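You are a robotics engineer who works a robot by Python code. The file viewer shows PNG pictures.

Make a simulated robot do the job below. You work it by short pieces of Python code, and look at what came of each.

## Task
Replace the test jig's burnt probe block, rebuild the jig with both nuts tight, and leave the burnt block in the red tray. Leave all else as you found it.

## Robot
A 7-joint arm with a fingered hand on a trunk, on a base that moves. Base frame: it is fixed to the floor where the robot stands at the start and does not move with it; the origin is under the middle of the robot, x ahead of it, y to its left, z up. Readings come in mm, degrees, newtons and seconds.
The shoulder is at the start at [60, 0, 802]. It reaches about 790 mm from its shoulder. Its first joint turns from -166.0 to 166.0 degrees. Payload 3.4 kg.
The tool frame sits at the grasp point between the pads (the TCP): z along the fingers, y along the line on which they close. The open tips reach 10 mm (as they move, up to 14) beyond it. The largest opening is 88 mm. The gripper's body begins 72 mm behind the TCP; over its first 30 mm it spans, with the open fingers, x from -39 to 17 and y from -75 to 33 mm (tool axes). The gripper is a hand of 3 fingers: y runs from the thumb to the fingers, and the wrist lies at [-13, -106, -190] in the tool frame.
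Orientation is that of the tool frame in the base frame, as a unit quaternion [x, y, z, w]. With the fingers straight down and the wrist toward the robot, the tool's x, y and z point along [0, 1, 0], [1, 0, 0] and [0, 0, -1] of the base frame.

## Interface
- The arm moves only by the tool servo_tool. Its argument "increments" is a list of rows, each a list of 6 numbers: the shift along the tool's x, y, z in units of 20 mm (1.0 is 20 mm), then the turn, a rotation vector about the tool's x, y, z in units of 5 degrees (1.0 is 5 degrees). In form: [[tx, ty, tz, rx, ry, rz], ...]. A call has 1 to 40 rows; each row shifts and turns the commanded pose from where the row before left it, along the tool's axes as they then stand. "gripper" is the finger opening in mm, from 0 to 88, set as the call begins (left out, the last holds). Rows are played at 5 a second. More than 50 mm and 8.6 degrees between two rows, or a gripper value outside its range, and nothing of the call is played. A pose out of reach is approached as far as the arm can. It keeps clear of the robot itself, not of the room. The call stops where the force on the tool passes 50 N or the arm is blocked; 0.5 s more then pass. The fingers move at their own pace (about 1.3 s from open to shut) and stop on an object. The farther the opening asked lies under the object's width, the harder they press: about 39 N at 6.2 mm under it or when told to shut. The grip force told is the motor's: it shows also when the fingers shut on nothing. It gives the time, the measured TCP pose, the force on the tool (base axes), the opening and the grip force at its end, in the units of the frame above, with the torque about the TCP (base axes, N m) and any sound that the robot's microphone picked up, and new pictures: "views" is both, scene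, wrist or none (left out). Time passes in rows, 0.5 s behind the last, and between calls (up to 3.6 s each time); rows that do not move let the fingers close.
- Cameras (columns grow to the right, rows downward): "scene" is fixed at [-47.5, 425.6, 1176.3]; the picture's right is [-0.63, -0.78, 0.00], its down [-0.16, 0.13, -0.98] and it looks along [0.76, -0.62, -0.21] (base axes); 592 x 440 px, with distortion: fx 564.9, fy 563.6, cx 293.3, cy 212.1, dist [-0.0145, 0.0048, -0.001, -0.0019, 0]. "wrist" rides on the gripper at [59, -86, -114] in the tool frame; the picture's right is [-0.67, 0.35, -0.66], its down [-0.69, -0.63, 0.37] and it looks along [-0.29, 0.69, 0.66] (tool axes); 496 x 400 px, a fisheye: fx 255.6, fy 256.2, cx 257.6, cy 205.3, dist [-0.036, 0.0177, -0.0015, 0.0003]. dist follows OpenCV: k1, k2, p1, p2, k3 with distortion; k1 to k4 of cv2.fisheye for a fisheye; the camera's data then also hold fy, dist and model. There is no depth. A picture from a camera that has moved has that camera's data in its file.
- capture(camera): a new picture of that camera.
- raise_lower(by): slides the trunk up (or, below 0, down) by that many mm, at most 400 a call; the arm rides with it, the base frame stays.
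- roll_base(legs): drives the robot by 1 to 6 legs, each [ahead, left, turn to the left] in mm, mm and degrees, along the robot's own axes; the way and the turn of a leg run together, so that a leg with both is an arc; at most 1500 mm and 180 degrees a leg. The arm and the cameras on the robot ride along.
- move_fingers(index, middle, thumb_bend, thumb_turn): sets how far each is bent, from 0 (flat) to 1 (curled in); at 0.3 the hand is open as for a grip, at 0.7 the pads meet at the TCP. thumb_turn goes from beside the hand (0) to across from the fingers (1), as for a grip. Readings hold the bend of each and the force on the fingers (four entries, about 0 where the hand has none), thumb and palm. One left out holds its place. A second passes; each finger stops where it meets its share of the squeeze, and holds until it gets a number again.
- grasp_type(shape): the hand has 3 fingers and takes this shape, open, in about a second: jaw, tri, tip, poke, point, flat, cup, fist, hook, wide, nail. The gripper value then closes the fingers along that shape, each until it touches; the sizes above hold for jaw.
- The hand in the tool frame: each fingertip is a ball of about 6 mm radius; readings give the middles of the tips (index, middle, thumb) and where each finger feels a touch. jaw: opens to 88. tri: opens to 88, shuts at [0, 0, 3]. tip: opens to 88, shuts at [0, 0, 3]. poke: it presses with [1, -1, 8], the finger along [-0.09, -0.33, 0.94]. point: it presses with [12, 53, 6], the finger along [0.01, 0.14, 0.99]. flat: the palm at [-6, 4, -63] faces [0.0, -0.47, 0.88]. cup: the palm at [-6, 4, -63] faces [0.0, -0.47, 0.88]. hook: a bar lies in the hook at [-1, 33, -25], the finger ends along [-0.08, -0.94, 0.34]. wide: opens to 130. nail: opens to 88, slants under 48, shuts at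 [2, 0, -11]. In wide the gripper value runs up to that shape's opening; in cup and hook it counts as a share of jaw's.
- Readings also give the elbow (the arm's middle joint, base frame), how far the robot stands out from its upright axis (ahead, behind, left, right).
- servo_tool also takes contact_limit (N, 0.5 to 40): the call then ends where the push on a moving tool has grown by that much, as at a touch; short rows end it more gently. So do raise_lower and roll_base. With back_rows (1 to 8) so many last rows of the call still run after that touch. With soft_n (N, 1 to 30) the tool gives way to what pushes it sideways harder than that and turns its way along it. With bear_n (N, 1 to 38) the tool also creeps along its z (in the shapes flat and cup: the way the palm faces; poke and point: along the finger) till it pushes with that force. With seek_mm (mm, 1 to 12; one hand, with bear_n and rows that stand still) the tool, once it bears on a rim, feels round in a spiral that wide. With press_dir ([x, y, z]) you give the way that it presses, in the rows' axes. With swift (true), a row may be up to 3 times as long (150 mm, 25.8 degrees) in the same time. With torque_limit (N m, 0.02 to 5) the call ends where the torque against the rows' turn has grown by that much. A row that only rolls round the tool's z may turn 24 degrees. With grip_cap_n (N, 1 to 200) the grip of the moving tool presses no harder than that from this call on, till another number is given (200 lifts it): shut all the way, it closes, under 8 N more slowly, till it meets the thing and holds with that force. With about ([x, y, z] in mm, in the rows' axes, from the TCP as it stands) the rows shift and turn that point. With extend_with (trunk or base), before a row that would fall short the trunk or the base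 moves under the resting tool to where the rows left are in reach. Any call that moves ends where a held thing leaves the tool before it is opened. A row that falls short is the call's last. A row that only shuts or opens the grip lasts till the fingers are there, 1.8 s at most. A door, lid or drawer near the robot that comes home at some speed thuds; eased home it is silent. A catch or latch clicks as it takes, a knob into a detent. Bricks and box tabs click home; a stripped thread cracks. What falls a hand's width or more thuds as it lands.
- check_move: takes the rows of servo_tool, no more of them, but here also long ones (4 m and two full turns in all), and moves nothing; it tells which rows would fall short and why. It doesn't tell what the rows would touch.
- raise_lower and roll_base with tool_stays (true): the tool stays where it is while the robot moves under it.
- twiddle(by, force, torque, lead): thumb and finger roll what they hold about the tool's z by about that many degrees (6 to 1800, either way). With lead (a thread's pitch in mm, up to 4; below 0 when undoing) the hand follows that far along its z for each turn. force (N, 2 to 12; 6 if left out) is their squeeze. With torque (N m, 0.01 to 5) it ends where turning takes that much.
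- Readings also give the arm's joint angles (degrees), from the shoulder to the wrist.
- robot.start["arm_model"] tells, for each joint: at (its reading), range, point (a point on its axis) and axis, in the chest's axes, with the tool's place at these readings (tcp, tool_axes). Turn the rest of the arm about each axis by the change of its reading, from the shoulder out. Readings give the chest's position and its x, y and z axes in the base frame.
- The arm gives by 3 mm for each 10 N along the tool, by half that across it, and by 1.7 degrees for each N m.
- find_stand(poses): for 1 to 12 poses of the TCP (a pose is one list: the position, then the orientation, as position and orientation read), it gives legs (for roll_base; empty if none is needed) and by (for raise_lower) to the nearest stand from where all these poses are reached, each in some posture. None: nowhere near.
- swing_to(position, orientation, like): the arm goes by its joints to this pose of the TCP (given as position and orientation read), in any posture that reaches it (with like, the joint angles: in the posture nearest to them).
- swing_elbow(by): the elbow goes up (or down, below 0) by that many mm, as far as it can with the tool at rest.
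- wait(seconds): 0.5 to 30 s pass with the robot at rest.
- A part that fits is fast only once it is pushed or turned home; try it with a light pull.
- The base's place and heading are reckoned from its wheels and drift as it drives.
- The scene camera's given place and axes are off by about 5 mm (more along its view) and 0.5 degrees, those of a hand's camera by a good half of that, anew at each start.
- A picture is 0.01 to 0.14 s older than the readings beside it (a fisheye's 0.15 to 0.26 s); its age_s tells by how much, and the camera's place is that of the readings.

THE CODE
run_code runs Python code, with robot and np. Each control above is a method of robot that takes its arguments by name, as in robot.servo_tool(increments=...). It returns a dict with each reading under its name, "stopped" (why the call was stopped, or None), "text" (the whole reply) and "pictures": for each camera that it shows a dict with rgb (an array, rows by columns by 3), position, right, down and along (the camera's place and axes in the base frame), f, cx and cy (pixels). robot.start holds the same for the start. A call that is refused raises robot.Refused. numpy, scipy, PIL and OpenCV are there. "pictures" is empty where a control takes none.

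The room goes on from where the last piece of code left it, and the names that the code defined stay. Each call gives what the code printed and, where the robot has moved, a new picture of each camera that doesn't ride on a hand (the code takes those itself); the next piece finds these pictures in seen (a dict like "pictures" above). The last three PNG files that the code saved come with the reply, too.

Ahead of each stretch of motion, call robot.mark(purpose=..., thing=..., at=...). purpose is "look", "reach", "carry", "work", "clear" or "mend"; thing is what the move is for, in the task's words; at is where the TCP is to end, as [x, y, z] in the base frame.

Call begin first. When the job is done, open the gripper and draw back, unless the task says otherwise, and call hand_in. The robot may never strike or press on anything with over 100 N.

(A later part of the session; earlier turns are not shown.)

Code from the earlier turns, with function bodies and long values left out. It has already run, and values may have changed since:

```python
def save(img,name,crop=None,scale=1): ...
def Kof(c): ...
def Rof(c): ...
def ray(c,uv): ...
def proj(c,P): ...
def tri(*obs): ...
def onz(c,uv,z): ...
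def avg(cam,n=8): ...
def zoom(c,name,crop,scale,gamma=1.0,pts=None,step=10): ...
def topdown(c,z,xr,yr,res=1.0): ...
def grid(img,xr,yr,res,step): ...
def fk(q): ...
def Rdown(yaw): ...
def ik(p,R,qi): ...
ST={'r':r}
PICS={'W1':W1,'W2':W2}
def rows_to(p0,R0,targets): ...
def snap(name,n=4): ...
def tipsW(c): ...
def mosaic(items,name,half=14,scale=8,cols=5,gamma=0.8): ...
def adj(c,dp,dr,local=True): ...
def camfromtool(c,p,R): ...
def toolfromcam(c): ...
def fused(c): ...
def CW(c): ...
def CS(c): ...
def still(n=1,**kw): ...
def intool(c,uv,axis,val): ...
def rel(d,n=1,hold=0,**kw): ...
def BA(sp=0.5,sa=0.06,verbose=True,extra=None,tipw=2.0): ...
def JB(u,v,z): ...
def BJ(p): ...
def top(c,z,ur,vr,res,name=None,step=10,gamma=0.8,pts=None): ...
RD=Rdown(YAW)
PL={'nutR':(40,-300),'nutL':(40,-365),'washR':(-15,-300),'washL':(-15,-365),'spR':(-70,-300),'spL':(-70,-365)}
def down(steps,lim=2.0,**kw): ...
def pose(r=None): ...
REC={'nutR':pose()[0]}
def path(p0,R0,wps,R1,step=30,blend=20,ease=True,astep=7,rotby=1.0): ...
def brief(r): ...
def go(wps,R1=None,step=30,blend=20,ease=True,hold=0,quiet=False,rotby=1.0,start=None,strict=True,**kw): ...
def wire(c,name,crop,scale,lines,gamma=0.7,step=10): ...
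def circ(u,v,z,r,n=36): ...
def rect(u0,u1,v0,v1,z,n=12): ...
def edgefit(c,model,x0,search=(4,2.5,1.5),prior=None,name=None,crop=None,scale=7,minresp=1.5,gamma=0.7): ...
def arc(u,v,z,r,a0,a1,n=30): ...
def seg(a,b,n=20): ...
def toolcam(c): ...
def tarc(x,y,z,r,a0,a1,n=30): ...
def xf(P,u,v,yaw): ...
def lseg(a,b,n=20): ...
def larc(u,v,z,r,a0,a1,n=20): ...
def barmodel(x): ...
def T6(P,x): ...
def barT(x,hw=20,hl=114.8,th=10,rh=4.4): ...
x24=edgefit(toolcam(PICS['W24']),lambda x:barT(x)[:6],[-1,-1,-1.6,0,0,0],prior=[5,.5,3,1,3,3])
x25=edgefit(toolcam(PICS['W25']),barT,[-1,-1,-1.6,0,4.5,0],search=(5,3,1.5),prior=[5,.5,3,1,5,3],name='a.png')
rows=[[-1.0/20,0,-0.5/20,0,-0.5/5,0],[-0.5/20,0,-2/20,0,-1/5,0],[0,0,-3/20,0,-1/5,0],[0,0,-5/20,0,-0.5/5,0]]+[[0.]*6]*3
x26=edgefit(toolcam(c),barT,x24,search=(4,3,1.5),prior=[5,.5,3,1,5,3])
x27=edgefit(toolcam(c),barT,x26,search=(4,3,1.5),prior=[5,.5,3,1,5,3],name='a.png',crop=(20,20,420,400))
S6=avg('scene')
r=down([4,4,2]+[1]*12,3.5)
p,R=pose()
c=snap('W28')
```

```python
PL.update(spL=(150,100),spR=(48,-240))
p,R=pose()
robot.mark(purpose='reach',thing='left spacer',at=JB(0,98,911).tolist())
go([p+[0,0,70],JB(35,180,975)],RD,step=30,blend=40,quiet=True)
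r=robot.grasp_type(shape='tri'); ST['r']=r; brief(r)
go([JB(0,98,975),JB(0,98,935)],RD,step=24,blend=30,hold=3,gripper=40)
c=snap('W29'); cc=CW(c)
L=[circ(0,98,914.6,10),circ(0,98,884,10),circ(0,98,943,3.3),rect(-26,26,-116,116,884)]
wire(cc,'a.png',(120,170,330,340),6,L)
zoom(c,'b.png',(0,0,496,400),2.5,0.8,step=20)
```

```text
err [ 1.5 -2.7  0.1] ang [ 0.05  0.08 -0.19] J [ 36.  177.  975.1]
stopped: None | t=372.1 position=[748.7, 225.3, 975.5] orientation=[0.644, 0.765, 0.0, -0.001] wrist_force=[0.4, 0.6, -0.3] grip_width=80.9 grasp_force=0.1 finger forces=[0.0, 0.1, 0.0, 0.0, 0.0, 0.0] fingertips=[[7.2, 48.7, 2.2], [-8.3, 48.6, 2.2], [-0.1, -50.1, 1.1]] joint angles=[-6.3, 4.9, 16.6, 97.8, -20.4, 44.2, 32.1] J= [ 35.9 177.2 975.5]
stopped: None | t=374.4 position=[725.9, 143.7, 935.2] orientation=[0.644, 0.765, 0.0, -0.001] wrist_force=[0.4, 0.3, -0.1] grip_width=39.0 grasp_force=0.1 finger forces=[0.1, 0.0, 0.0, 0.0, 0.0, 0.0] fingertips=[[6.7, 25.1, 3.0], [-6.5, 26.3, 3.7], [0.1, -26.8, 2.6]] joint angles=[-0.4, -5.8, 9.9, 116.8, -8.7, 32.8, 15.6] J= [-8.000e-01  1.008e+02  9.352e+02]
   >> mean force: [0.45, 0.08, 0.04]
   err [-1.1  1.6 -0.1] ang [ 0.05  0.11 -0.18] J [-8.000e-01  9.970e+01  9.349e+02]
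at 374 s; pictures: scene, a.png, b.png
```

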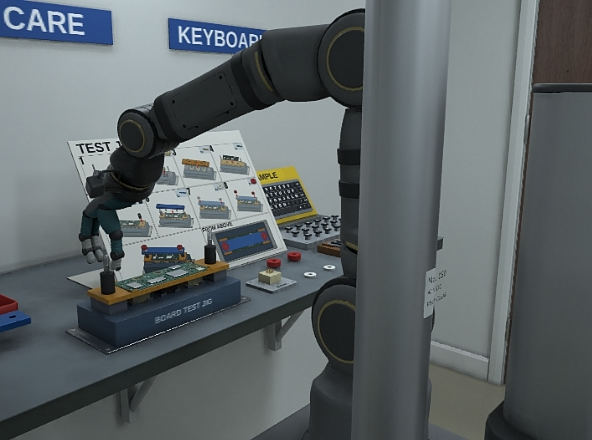

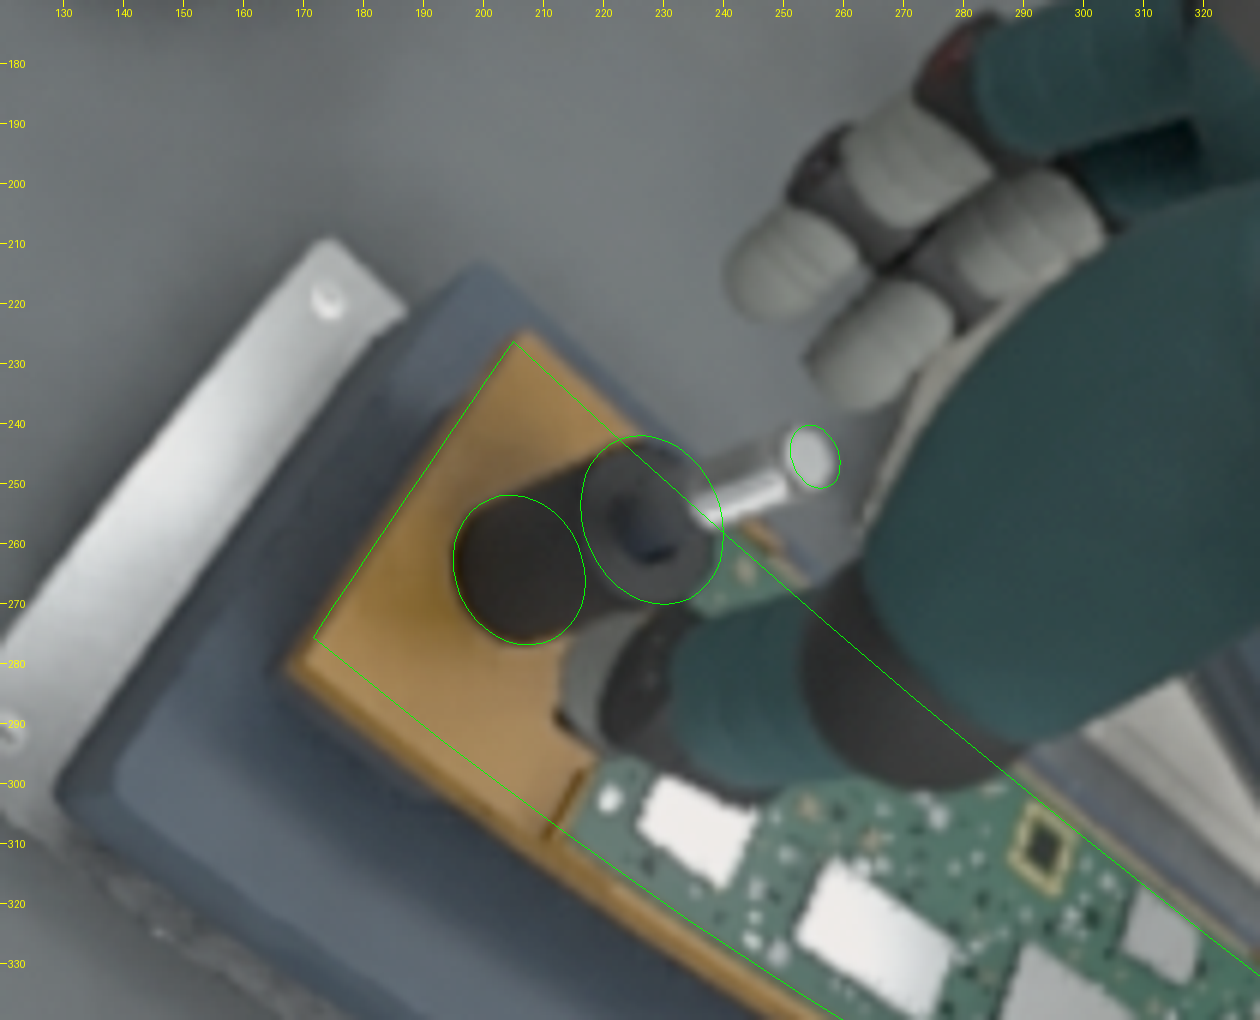

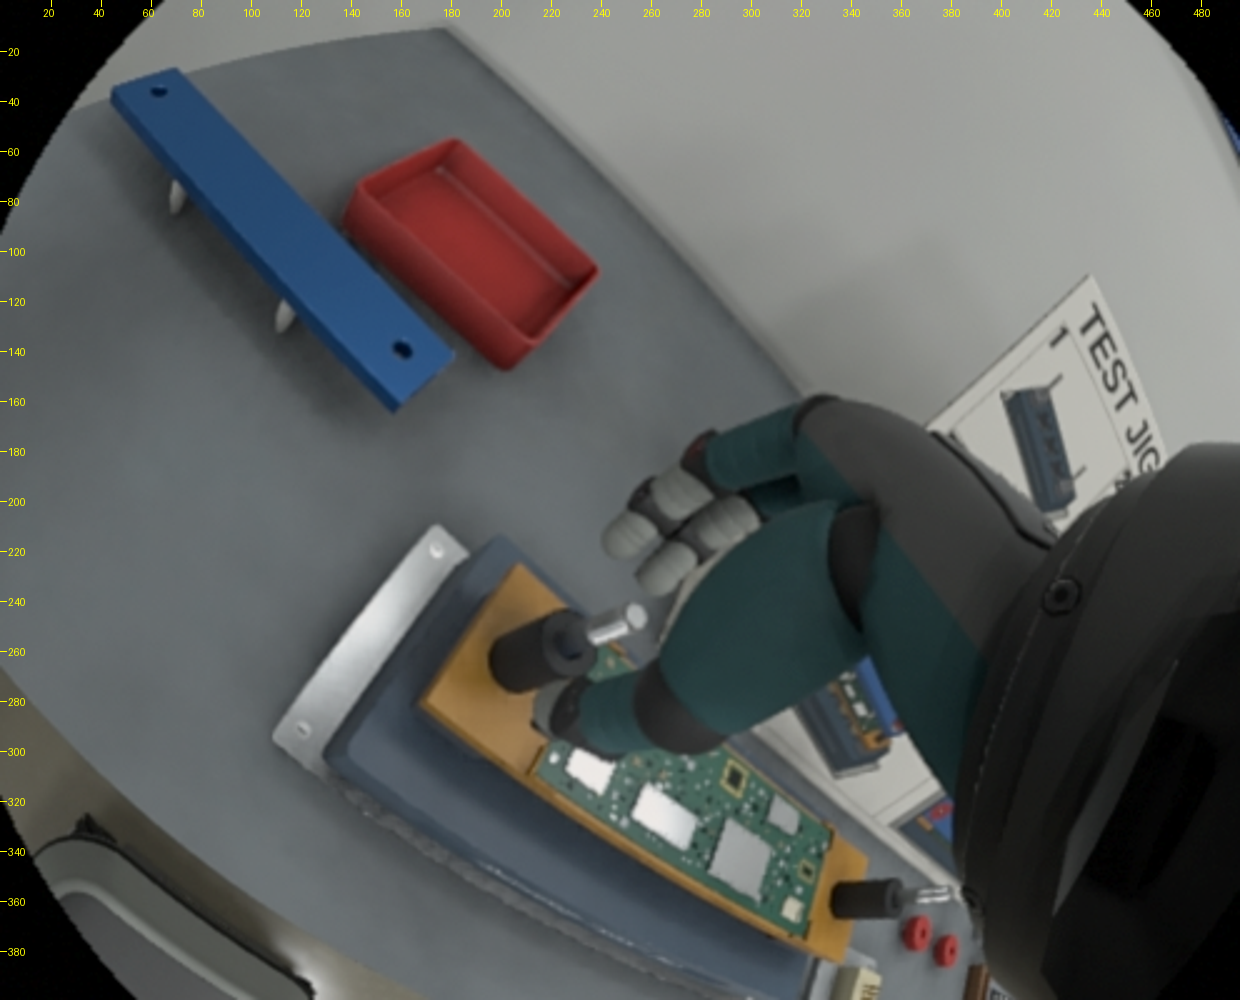

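```python
xs=edgefit(cc,lambda x:[arc(x[0],x[1],943,x[2],0,360)],[0,98,3.3])
xp=edgefit(cc,lambda x:[arc(x[0],x[1],884,10,60,200),seg((x[0]+7.5,x[1]+6.6,887),(x[0]+7.5,x[1]+6.6,912),10)],[0,98])
w=JB(xs[0],xs[1],911)
go([w],RD,step=10,hold=0)
r=still(3,gripper=0,grip_cap_n=8)
c=snap('W30'); zoom(c,'a.png',(170,180,320,330),7,0.7)
```

```text
fit [-0.79 98.62  3.05] n 28 / 30 med 0.09
   fit [-0.25 98.14] n 40 / 40 med 0.2
stopped: None | t=376.0 position=[725.1, 141.2, 912.4] orientation=[0.641, 0.767, 0.0, -0.001] wrist_force=[-0.4, 0.1, -0.4] grip_width=39.0 grasp_force=0.1 finger forces=[0.0, 0.1, 0.0, 0.0, 0.0, 0.0] fingertips=[[6.7, 25.1, 3.0], [-6.5, 26.3, 3.7], [0.1, -26.8, 2.6]] joint angles=[-0.2, -4.6, 9.9, 119.9, -9.5, 28.4, 15.9] J= [ -2.   98.5 912.4]
   err [-1.1 -0.4  1.5] ang [0.1  0.09 0.25] J [ -1.9  98.5 912.5]
stopped: None | t=378.2 position=[725.4, 141.1, 912.4] orientation=[0.641, 0.767, 0.0, -0.001] wrist_force=[0.9, -0.8, 0.3] grip_width=15.1 grasp_force=7.8 finger forces=[4.1, 4.0, 0.0, 0.0, 6.5, 0.0] fingertips=[[6.7, 11.8, 3.0], [-6.8, 11.0, 2.9], [-0.8, -13.6, 2.7]] joint angles=[-0.2, -4.5, 9.9, 119.8, -9.5, 28.4, 15.9] J= [ -1.7  98.3 912.4]
   >> mean force: [0.45, 0.03, 0.23]
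   >> touch: [[6.4, 8.8, 2.5], [-5.1, 7.8, 2.7], [1.9, -9.2, 2.4]]
at 378 s; pictures: scene, a.png
```

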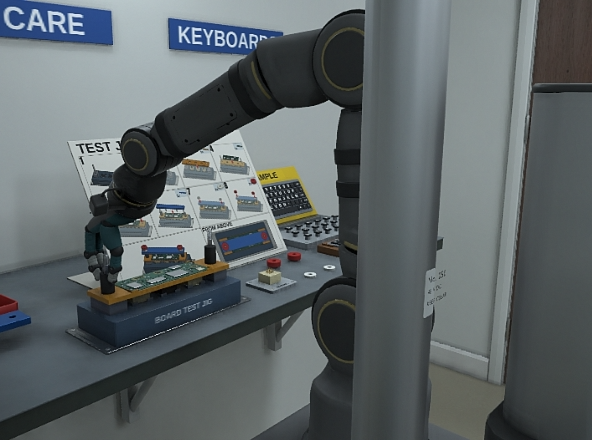

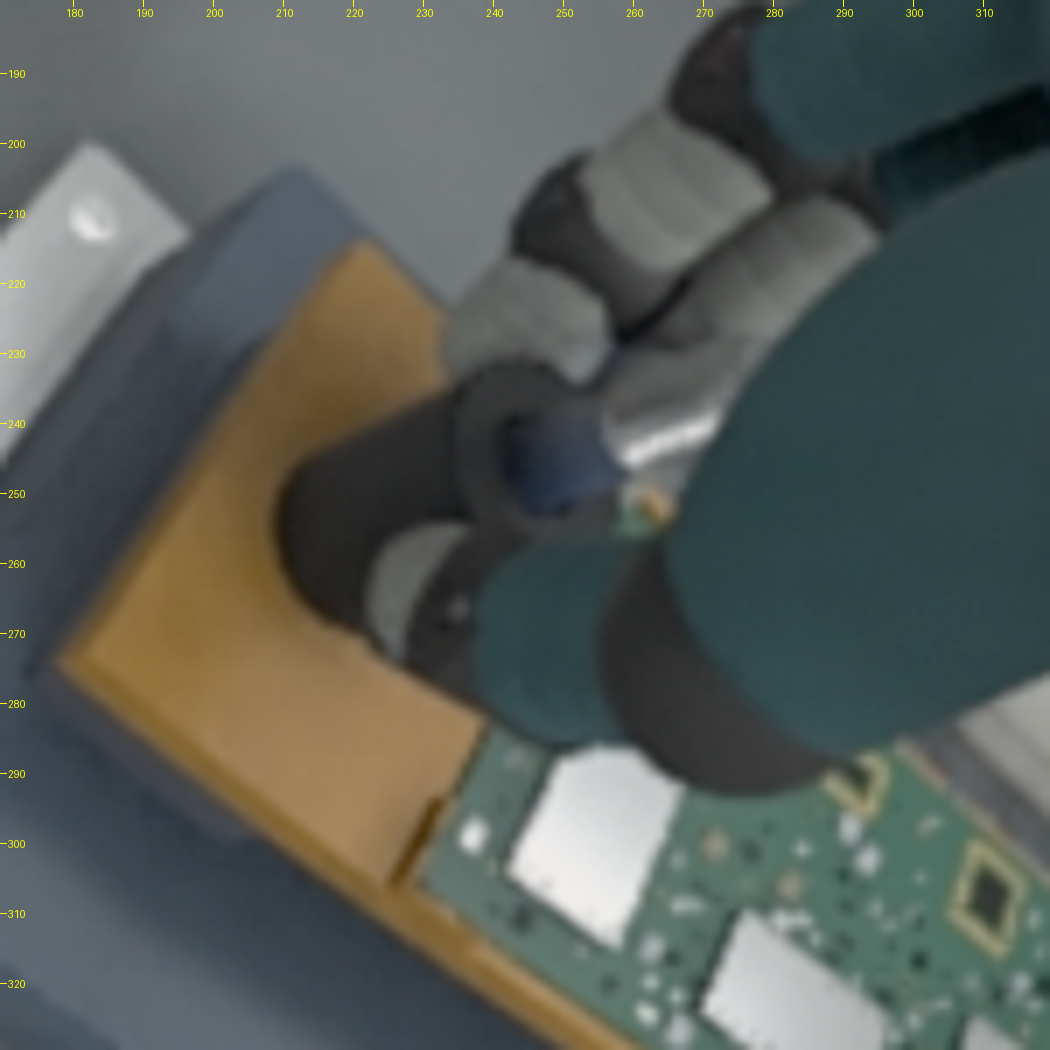

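```python
def up(steps,lim=None,hold=0,**kw):
    if lim: kw['contact_limit']=lim
    r=robot.servo_tool(increments=[[0,0,-s/20,0,0,0] for s in steps]+[[0.]*6]*hold,**kw); ST['r']=r; brief(r); return r
robot.mark(purpose='carry',thing='left spacer',at=JB(*PL['spL'],848).tolist())
r=up([3]+[5]*14,5)
assert not r['stopped']
c=snap('W31'); zoom(c,'a.png',(170,180,320,330),7,0.7)
go([JB(*PL['spL'],985),JB(*PL['spL'],860)],RD,step=28,blend=60)
r=down([4,4]+[1]*10,1.8)
c=snap('W32'); zoom(c,'b.png',(170,180,320,330),7,0.7)
```

```text
stopped: None | t=381.8 position=[725.9, 143.2, 983.9] orientation=[0.641, 0.767, 0.0, -0.001] wrist_force=[0.7, 0.0, 0.3] grip_width=15.0 grasp_force=7.7 finger forces=[3.9, 3.4, 0.0, 0.0, 6.5, 0.2] fingertips=[[6.7, 11.8, 3.0], [-6.8, 11.0, 2.9], [-0.8, -13.6, 2.7]] joint angles=[-0.8, -7.8, 9.0, 109.8, -6.0, 41.5, 12.0] J= [-8.000e-01  1.003e+02  9.839e+02]
   >> touch: [[5.9, 8.1, 2.8], [-4.4, 6.8, 4.1], [2.2, -10.0, 2.1]]
stopped: None | t=384.9 position=[875.8, 170.3, 861.5] orientation=[0.643, 0.766, -0.001, 0.003] wrist_force=[0.2, 0.2, -0.4] grip_width=13.8 grasp_force=7.4 finger forces=[3.5, 2.9, 0.0, 0.0, 6.1, 0.0] fingertips=[[6.7, 11.8, 3.0], [-8.4, 11.7, 3.1], [-0.8, -13.6, 2.7]] joint angles=[-4.3, 31.0, 4.9, 83.6, -14.1, 29.2, 16.7] J= [151.5 100.9 861.5]
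   >> touch: [[5.8, 8.7, 3.3], [-6.2, 7.0, 3.0], [1.0, -8.9, 1.7]]
   err [1.8 0.2 1. ] ang [-0.29 -0.21 -0.08] J [151.8  99.8 861. ]
stopped: stopped in row 11: the force on the tool changed by as much as was asked; the commanded pose now lies on the row's line, as far along as the tool got | t=387.5 position=[874.6, 168.8, 847.6] orientation=[0.643, 0.766, -0.001, 0.003] wrist_force=[0.6, -0.1, -0.8] grip_width=13.7 grasp_force=8.5 finger forces=[3.6, 3.2, 0.0, 0.1, 6.3, 0.0] fingertips=[[6.7, 11.8, 3.0], [-8.4, 11.7, 3.1], [-0.8, -13.6, 2.7]] joint angles=[-4.7, 31.7, 4.3, 85.0, -14.5, 27.0, 17.4] J= [150.   99.6 847.6]
   >> touch: [[6.1, 7.6, 3.1], [-6.1, 7.3, 3.0], [1.6, -9.0, 2.2]]
at 388 s; pictures: scene, a.png, b.png
```

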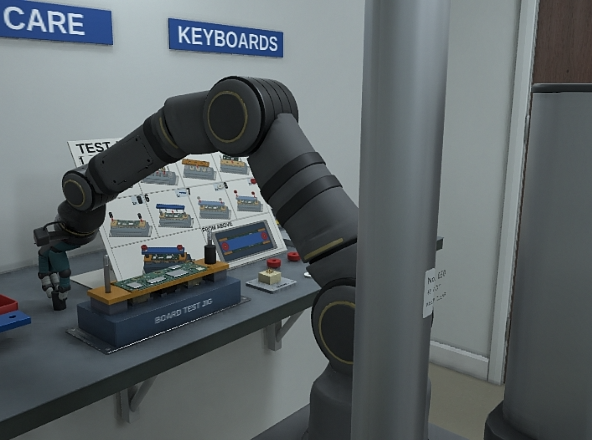

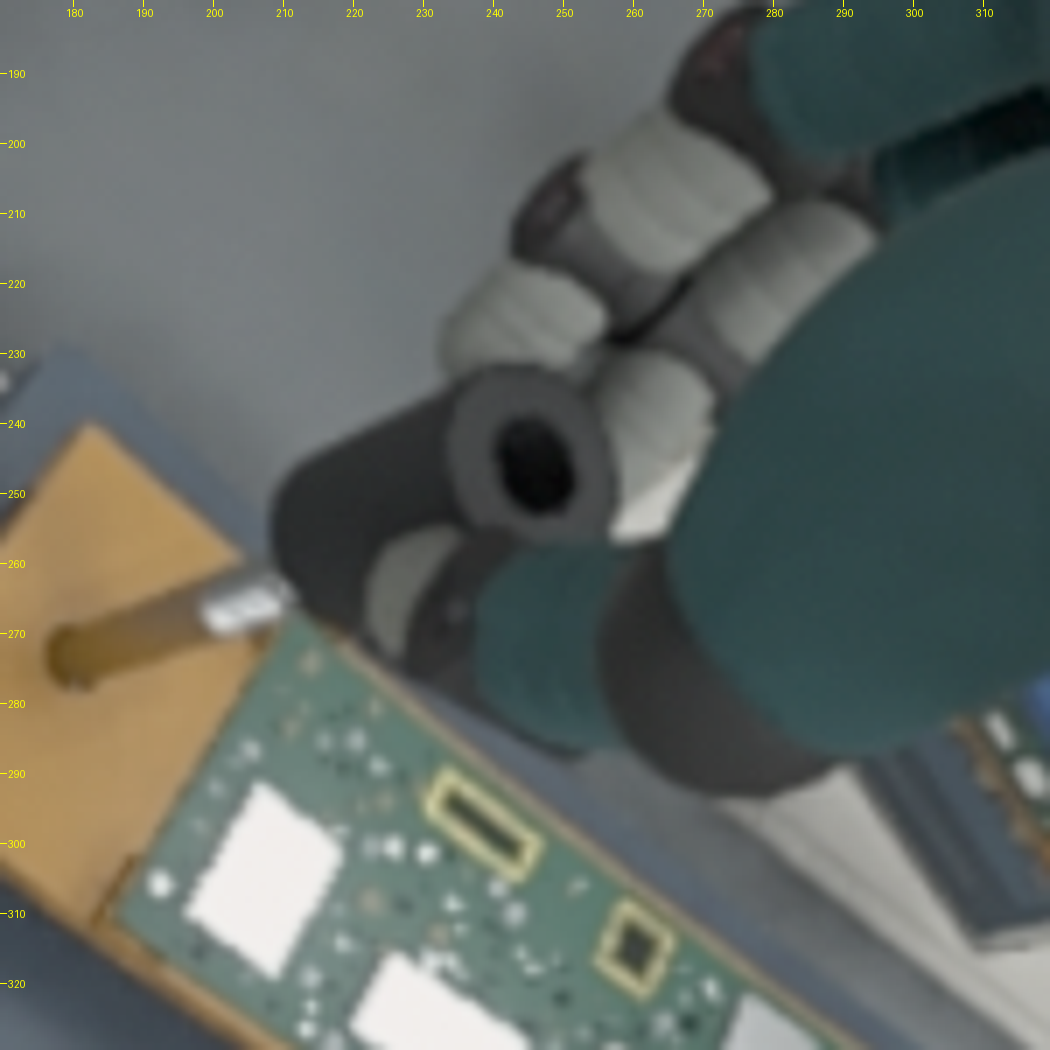

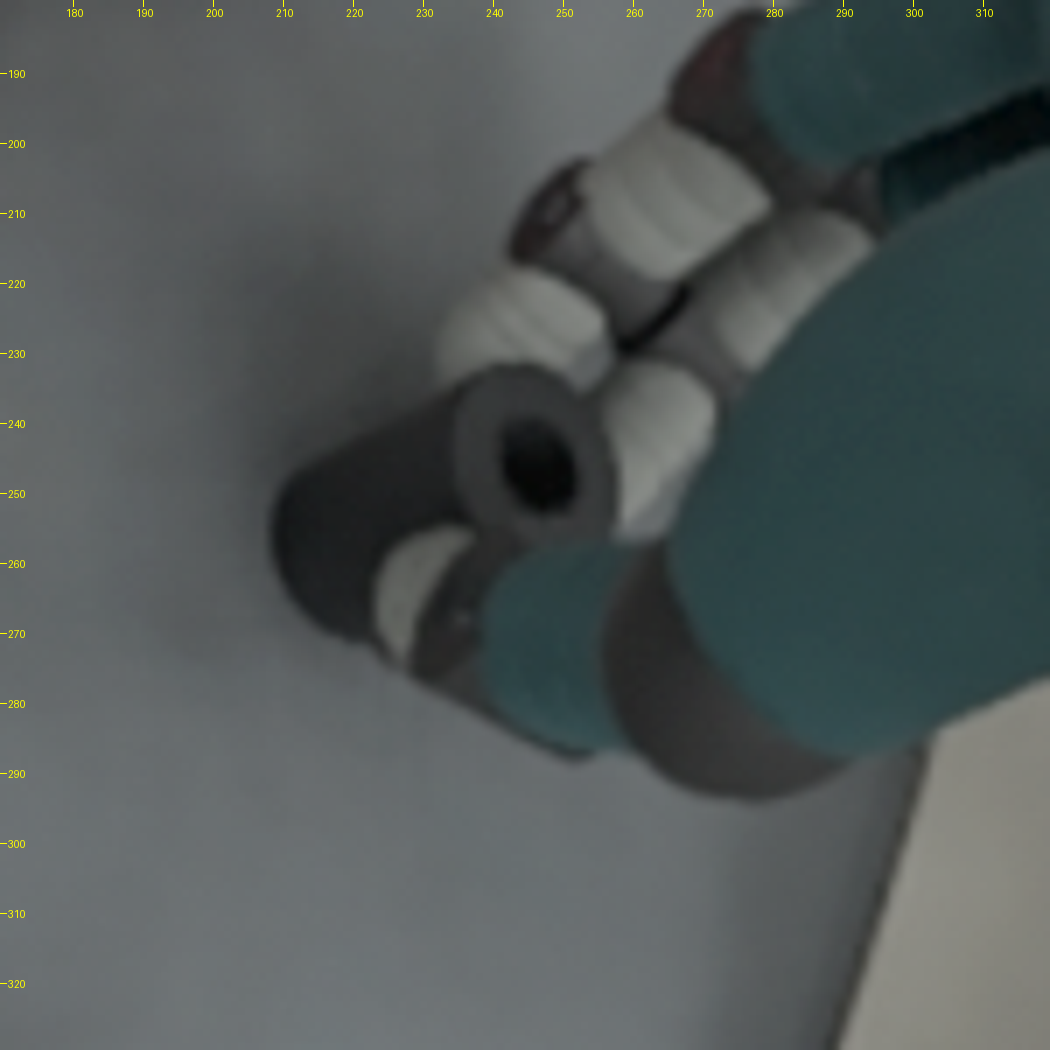

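```python
p,R=pose(); REC['spL']=p
robot.mark(purpose='clear',thing='left spacer',at=(p+[0,0,40]).tolist())
still(2,gripper=40)
robot.mark(purpose='reach',thing='right spacer',at=JB(0,-98,912).tolist())
go([p+[0,0,125],JB(0,-98,985),JB(0,-98,935)],RD,step=32,blend=45,hold=3)
c=snap('W33'); cc=CW(c)
xs=edgefit(cc,lambda x:[arc(x[0],x[1],943,x[2],0,360)],[0,-98,3.1])
xp=edgefit(cc,lambda x:[arc(x[0],x[1],884.4,10,60,200),seg((x[0]+7.5,x[1]+6.6,887),(x[0]+7.5,x[1]+6.6,912),10)],[0,-98],name='a.png')
zoom(c,'b.png',(0,0,496,400),2.5,0.8,step=20)
```

```text
stopped: None | t=389.1 position=[874.4, 169.8, 846.0] orientation=[0.643, 0.766, -0.001, 0.003] wrist_force=[0.2, 1.1, -0.5] grip_width=39.4 grasp_force=0.1 finger forces=[0.1, 0.0, 0.0, 0.0, 0.1, 0.1] fingertips=[[8.0, 26.0, 4.2], [-7.0, 26.1, 2.9], [-0.7, -27.3, 1.6]] joint angles=[-4.7, 31.8, 4.3, 85.1, -14.5, 26.9, 17.4] J= [150.  100.6 846. ]
   >> mean force: [-0.09, -0.17, 0.17]
stopped: None | t=393.0 position=[762.3, -52.6, 934.8] orientation=[0.643, 0.766, 0.001, 0.0] wrist_force=[-0.2, 0.6, 0.9] grip_width=39.4 grasp_force=0.0 finger forces=[0.1, 0.0, 0.0, 0.0, 0.0, 0.0] fingertips=[[8.0, 26.0, 4.2], [-7.0, 26.1, 2.9], [-0.7, -27.3, 1.6]] joint angles=[24.8, 0.5, 0.5, 110.1, 24.8, 37.8, -40.7] J= [ 9.000e-01 -9.890e+01  9.348e+02]
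   >> mean force: [0.07, -0.18, 0.15]
   err [ 0.9 -0.5  0.3] ang [ 0.05 -0.03 -0.09] J [ 8.000e-01 -9.870e+01  9.353e+02]
   fit [  0.16 -97.02   3.02] n 26 / 30 med 0.19
   fit [  0.65 -97.47] n 40 / 40 med 0.16
at 393 s; pictures: scene, a.png, b.png
```

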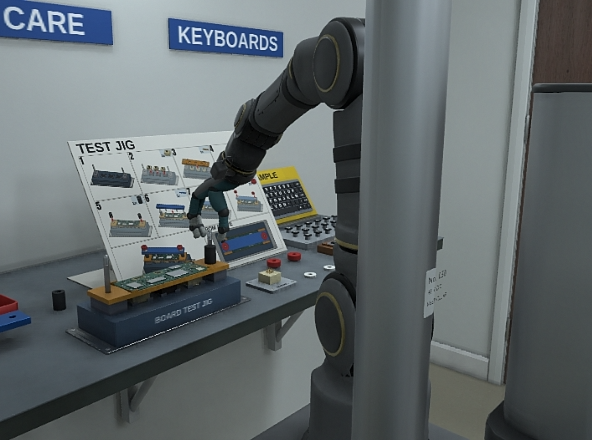

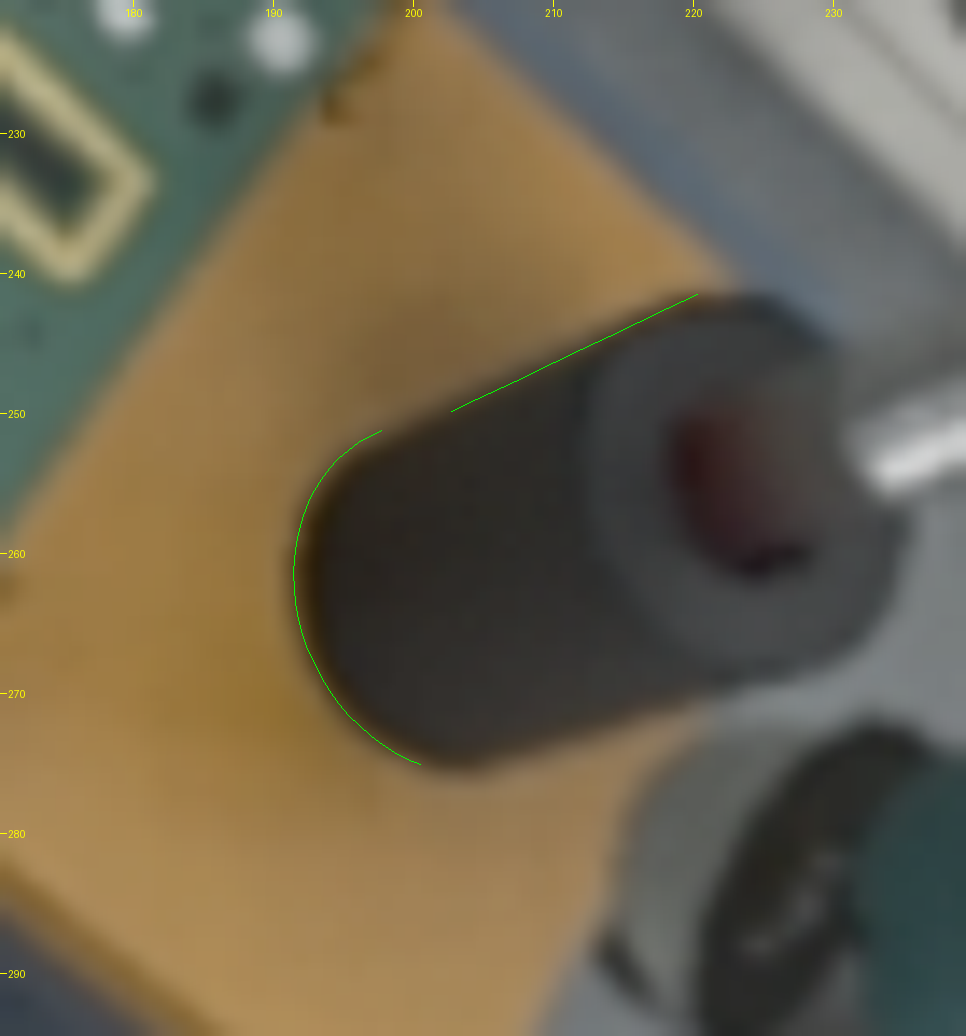

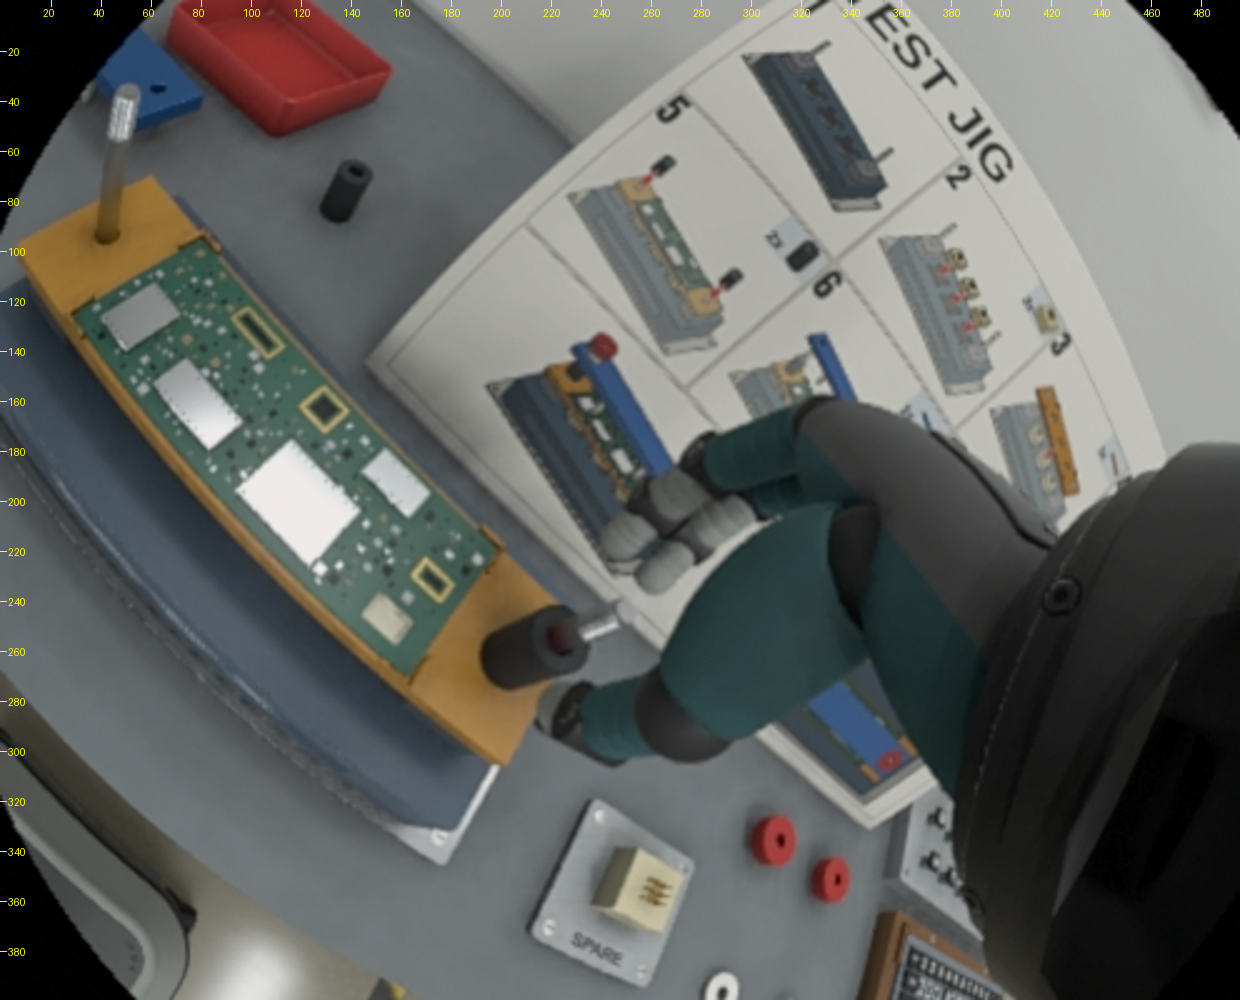

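```python
w=JB(0.4,-97.3,911.5)
go([w],RD,step=10,hold=0)
r=still(3,gripper=0,grip_cap_n=8)
assert 11<r['grip_width']<19
robot.mark(purpose='carry',thing='right spacer',at=JB(*PL['spR'],847).tolist())
r=up([3]+[5]*14,5)
assert not r['stopped']
c=snap('W34'); zoom(c,'a.png',(0,0,496,400),2.5,0.8,step=20)
go([JB(*PL['spR'],985),JB(*PL['spR'],859)],RD,step=28,blend=60)
r=down([4,3]+[1]*11,1.8)
c=snap('W35'); zoom(c,'b.png',(0,0,496,400),2.5,0.8,step=20)
```

```text
stopped: None | t=394.5 position=[760.7, -50.8, 911.6] orientation=[0.64, 0.768, 0.0, -0.002] wrist_force=[0.4, -0.3, -0.3] grip_width=39.4 grasp_force=0.0 finger forces=[0.0, 0.1, 0.0, 0.1, 0.1, 0.0] fingertips=[[8.0, 26.0, 4.2], [-7.0, 26.1, 2.9], [-0.7, -27.3, 1.6]] joint angles=[24.8, 2.0, 0.6, 113.0, 27.7, 34.1, -44.5] J= [-4.000e-01 -9.680e+01  9.116e+02]
   err [-0.6 -0.9  0.3] ang [0.1  0.12 0.35] J [-4.000e-01 -9.810e+01  9.118e+02]
stopped: None | t=396.1 position=[760.6, -50.8, 911.5] orientation=[0.64, 0.768, 0.0, -0.002] wrist_force=[0.0, 0.6, 0.4] grip_width=11.2 grasp_force=5.5 finger forces=[3.8, 2.7, 0.1, 0.1, 6.3, 0.0] fingertips=[[8.4, 10.7, 4.3], [-6.9, 11.6, 2.7], [0.7, -14.2, 2.5]] joint angles=[24.8, 2.0, 0.6, 113.0, 27.7, 34.1, -44.5] J= [-5.000e-01 -9.680e+01  9.115e+02]
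   >> mean force: [0.21, -0.18, 0.02]
   >> touch: [[6.5, 6.6, 4.0], [-5.7, 7.8, 3.5], [-1.2, -9.2, 3.3]]
stopped: None | t=399.6 position=[761.2, -50.8, 982.1] orientation=[0.64, 0.768, -0.001, -0.001] wrist_force=[-0.4, -0.4, 0.9] grip_width=11.5 grasp_force=5.7 finger forces=[3.2, 3.0, 0.0, 0.0, 5.6, 0.0] fingertips=[[8.6, 10.8, 3.1], [-7.3, 11.8, 4.2], [0.7, -14.2, 2.5]] joint angles=[24.6, -1.1, 0.2, 103.1, 21.4, 46.0, -36.3] J= [ 1.000e-01 -9.690e+01  9.821e+02]
   >> touch: [[6.5, 6.7, 3.2], [-5.8, 8.4, 3.0], [-1.0, -9.7, 2.8]]
stopped: None | t=402.5 position=[833.3, -183.8, 860.3] orientation=[0.643, 0.766, -0.001, -0.002] wrist_force=[0.1, -0.4, -0.6] grip_width=11.3 grasp_force=8.0 finger forces=[3.3, 4.8, 0.0, 0.0, 7.6, 0.0] fingertips=[[8.6, 10.1, 3.7], [-7.0, 11.8, 3.0], [-1.5, -13.6, 3.6]] joint angles=[37.3, 30.2, -0.8, 84.8, 36.0, 40.8, -61.5] J= [  48.  -240.4  860.3]
   >> touch: [[5.4, 7.0, 2.6], [-6.0, 8.5, 2.8], [-2.1, -9.7, 3.5]]
   err [ 0.1 -0.6  1. ] ang [ 0.09  0.23 -0.06] J [  48.  -240.6  860. ]
stopped: stopped in row 13: the force on the tool changed by as much as was asked; the commanded pose now lies on the row's line, as far along as the tool got | t=405.6 position=[833.1, -182.6, 845.4] orientation=[0.643, 0.766, -0.001, -0.002] wrist_force=[0.9, -0.4, 0.9] grip_width=11.2 grasp_force=8.0 finger forces=[4.3, 5.0, 0.0, 0.1, 8.0, 0.1] fingertips=[[8.6, 10.1, 3.7], [-7.0, 11.8, 3.0], [-0.6, -14.1, 3.1]] joint angles=[37.9, 31.1, 0.0, 86.3, 37.1, 38.7, -63.4] J= [  48.  -239.2  845.4]
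   >> touch: [[6.3, 7.5, 3.0], [-6.3, 7.5, 3.5], [-0.8, -9.1, 3.6]]
at 406 s; pictures: scene, a.png, b.png
```

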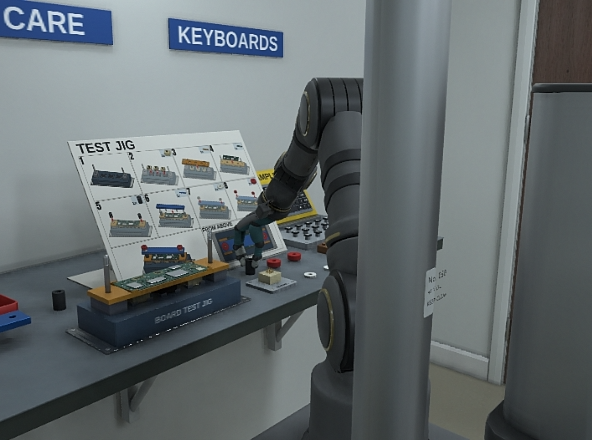

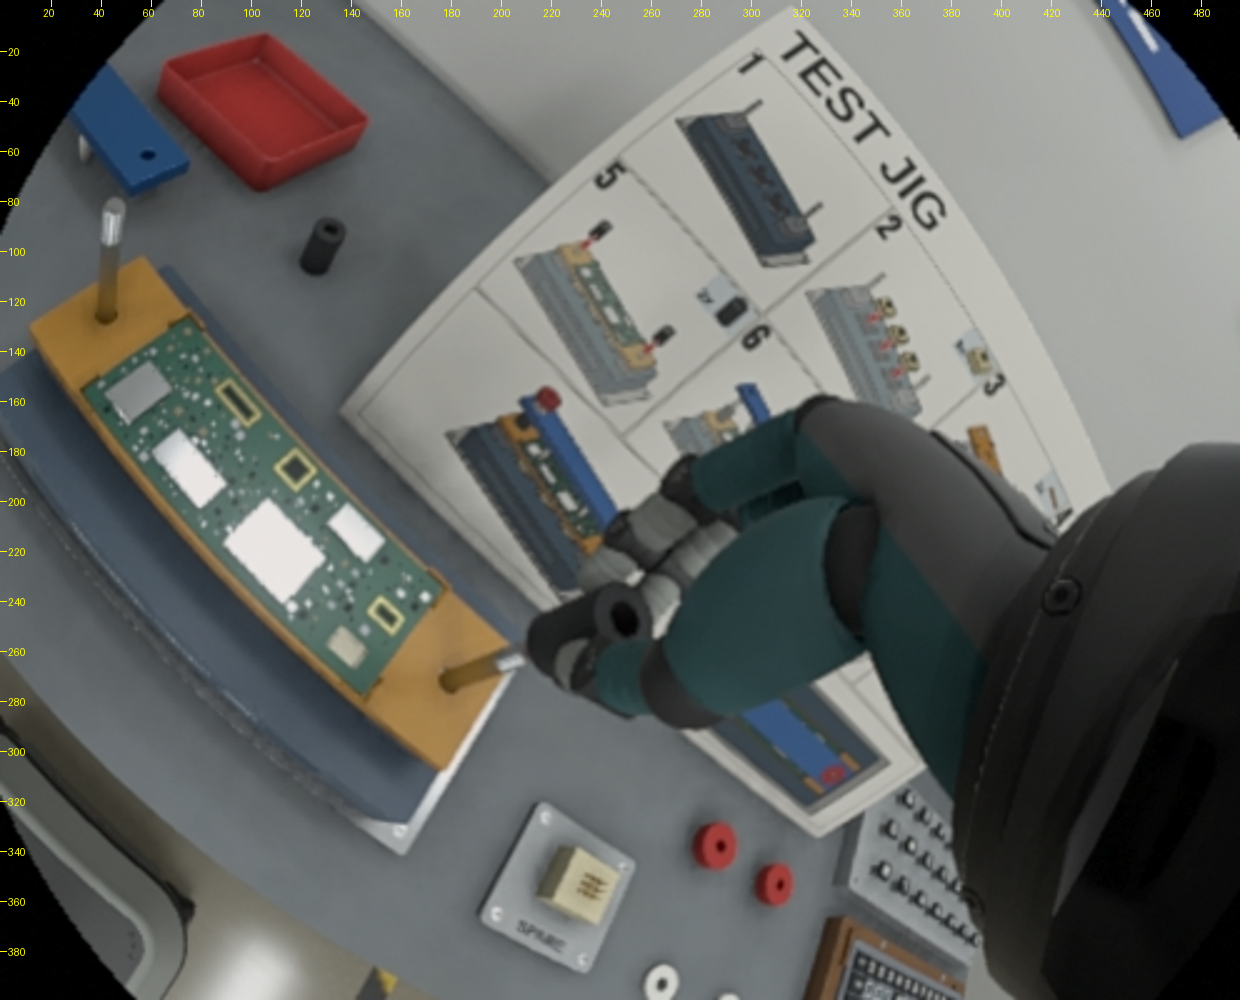

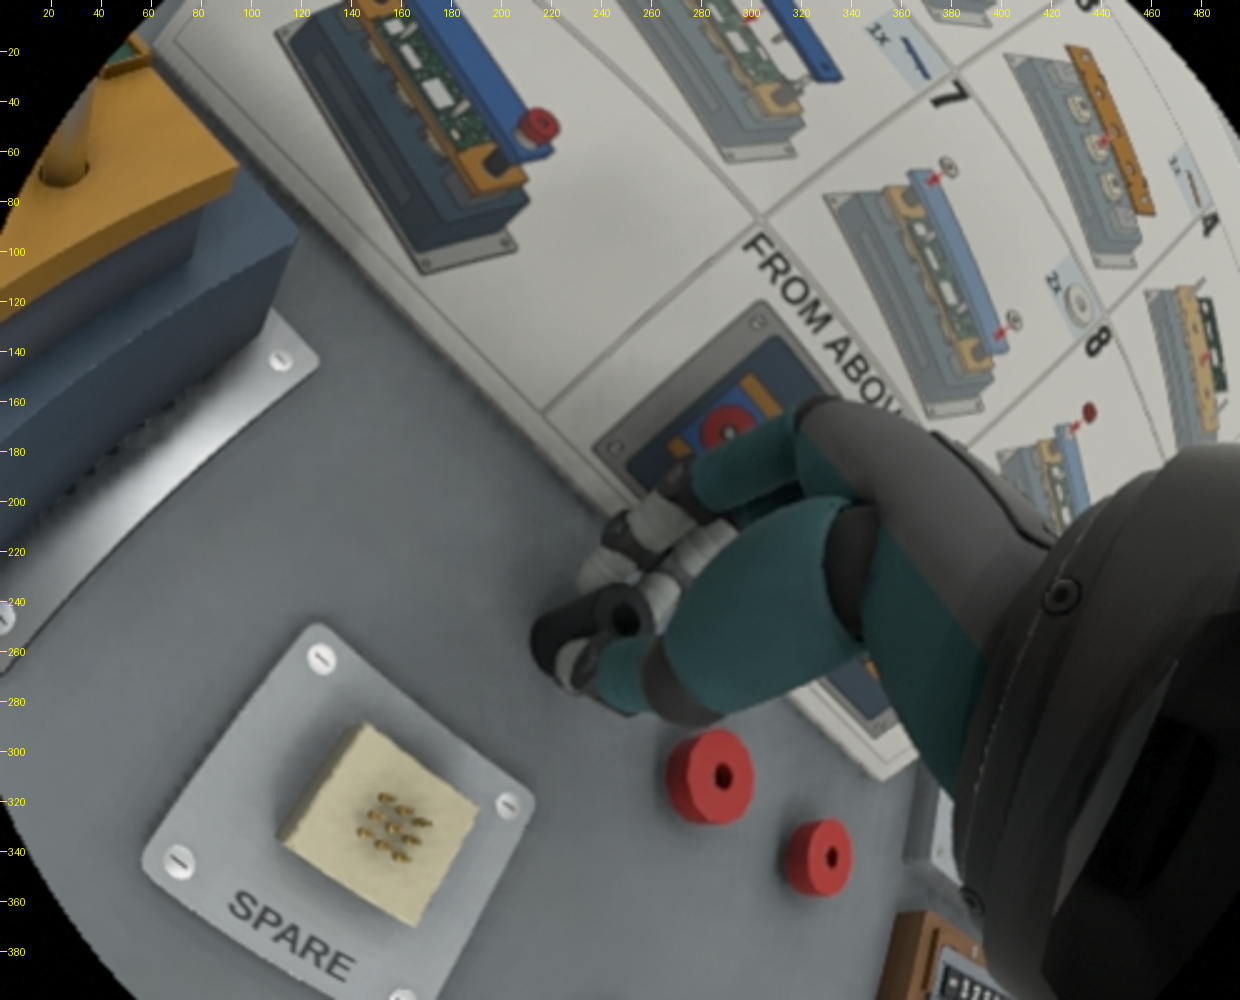

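```python
c33=CW(PICS['W33'])
def amber(x,z=884.4):
    u,v,yaw,hw,hl,th=x
    return [xf(P,u,v,yaw) for P in [lseg((hw,112,z),(hw,80,z),8),lseg((hw,-80,z),(hw,-95,z),8),lseg((-hw,112,z),(-hw,-112,z),40),lseg((-hw,112,z-th),(-hw,-112,z-th),40),lseg((-22,hl,z),(22,hl,z),10),lseg((-25,-hl,z),(-12,-hl,z),10)]]
xa=edgefit(c33,amber,[0,0,0,28,116,6],search=(2,1.5,1))
zoom(PICS['W35'],'a.png',(0,0,130,130),9,0.7)
top(c33,886,(-45,45),(-125,125),0.2,'b.png',10)
wire(c33,'c.png',(100,190,230,320),9,amber(xa))
```

```text
fit [7.1000e-01 6.3000e-01 4.0000e-02 2.9140e+01 1.1497e+02 7.5100e+00] n 108 / 116 med 0.08
at 406 s; pictures: a.png, b.png, c.png
```

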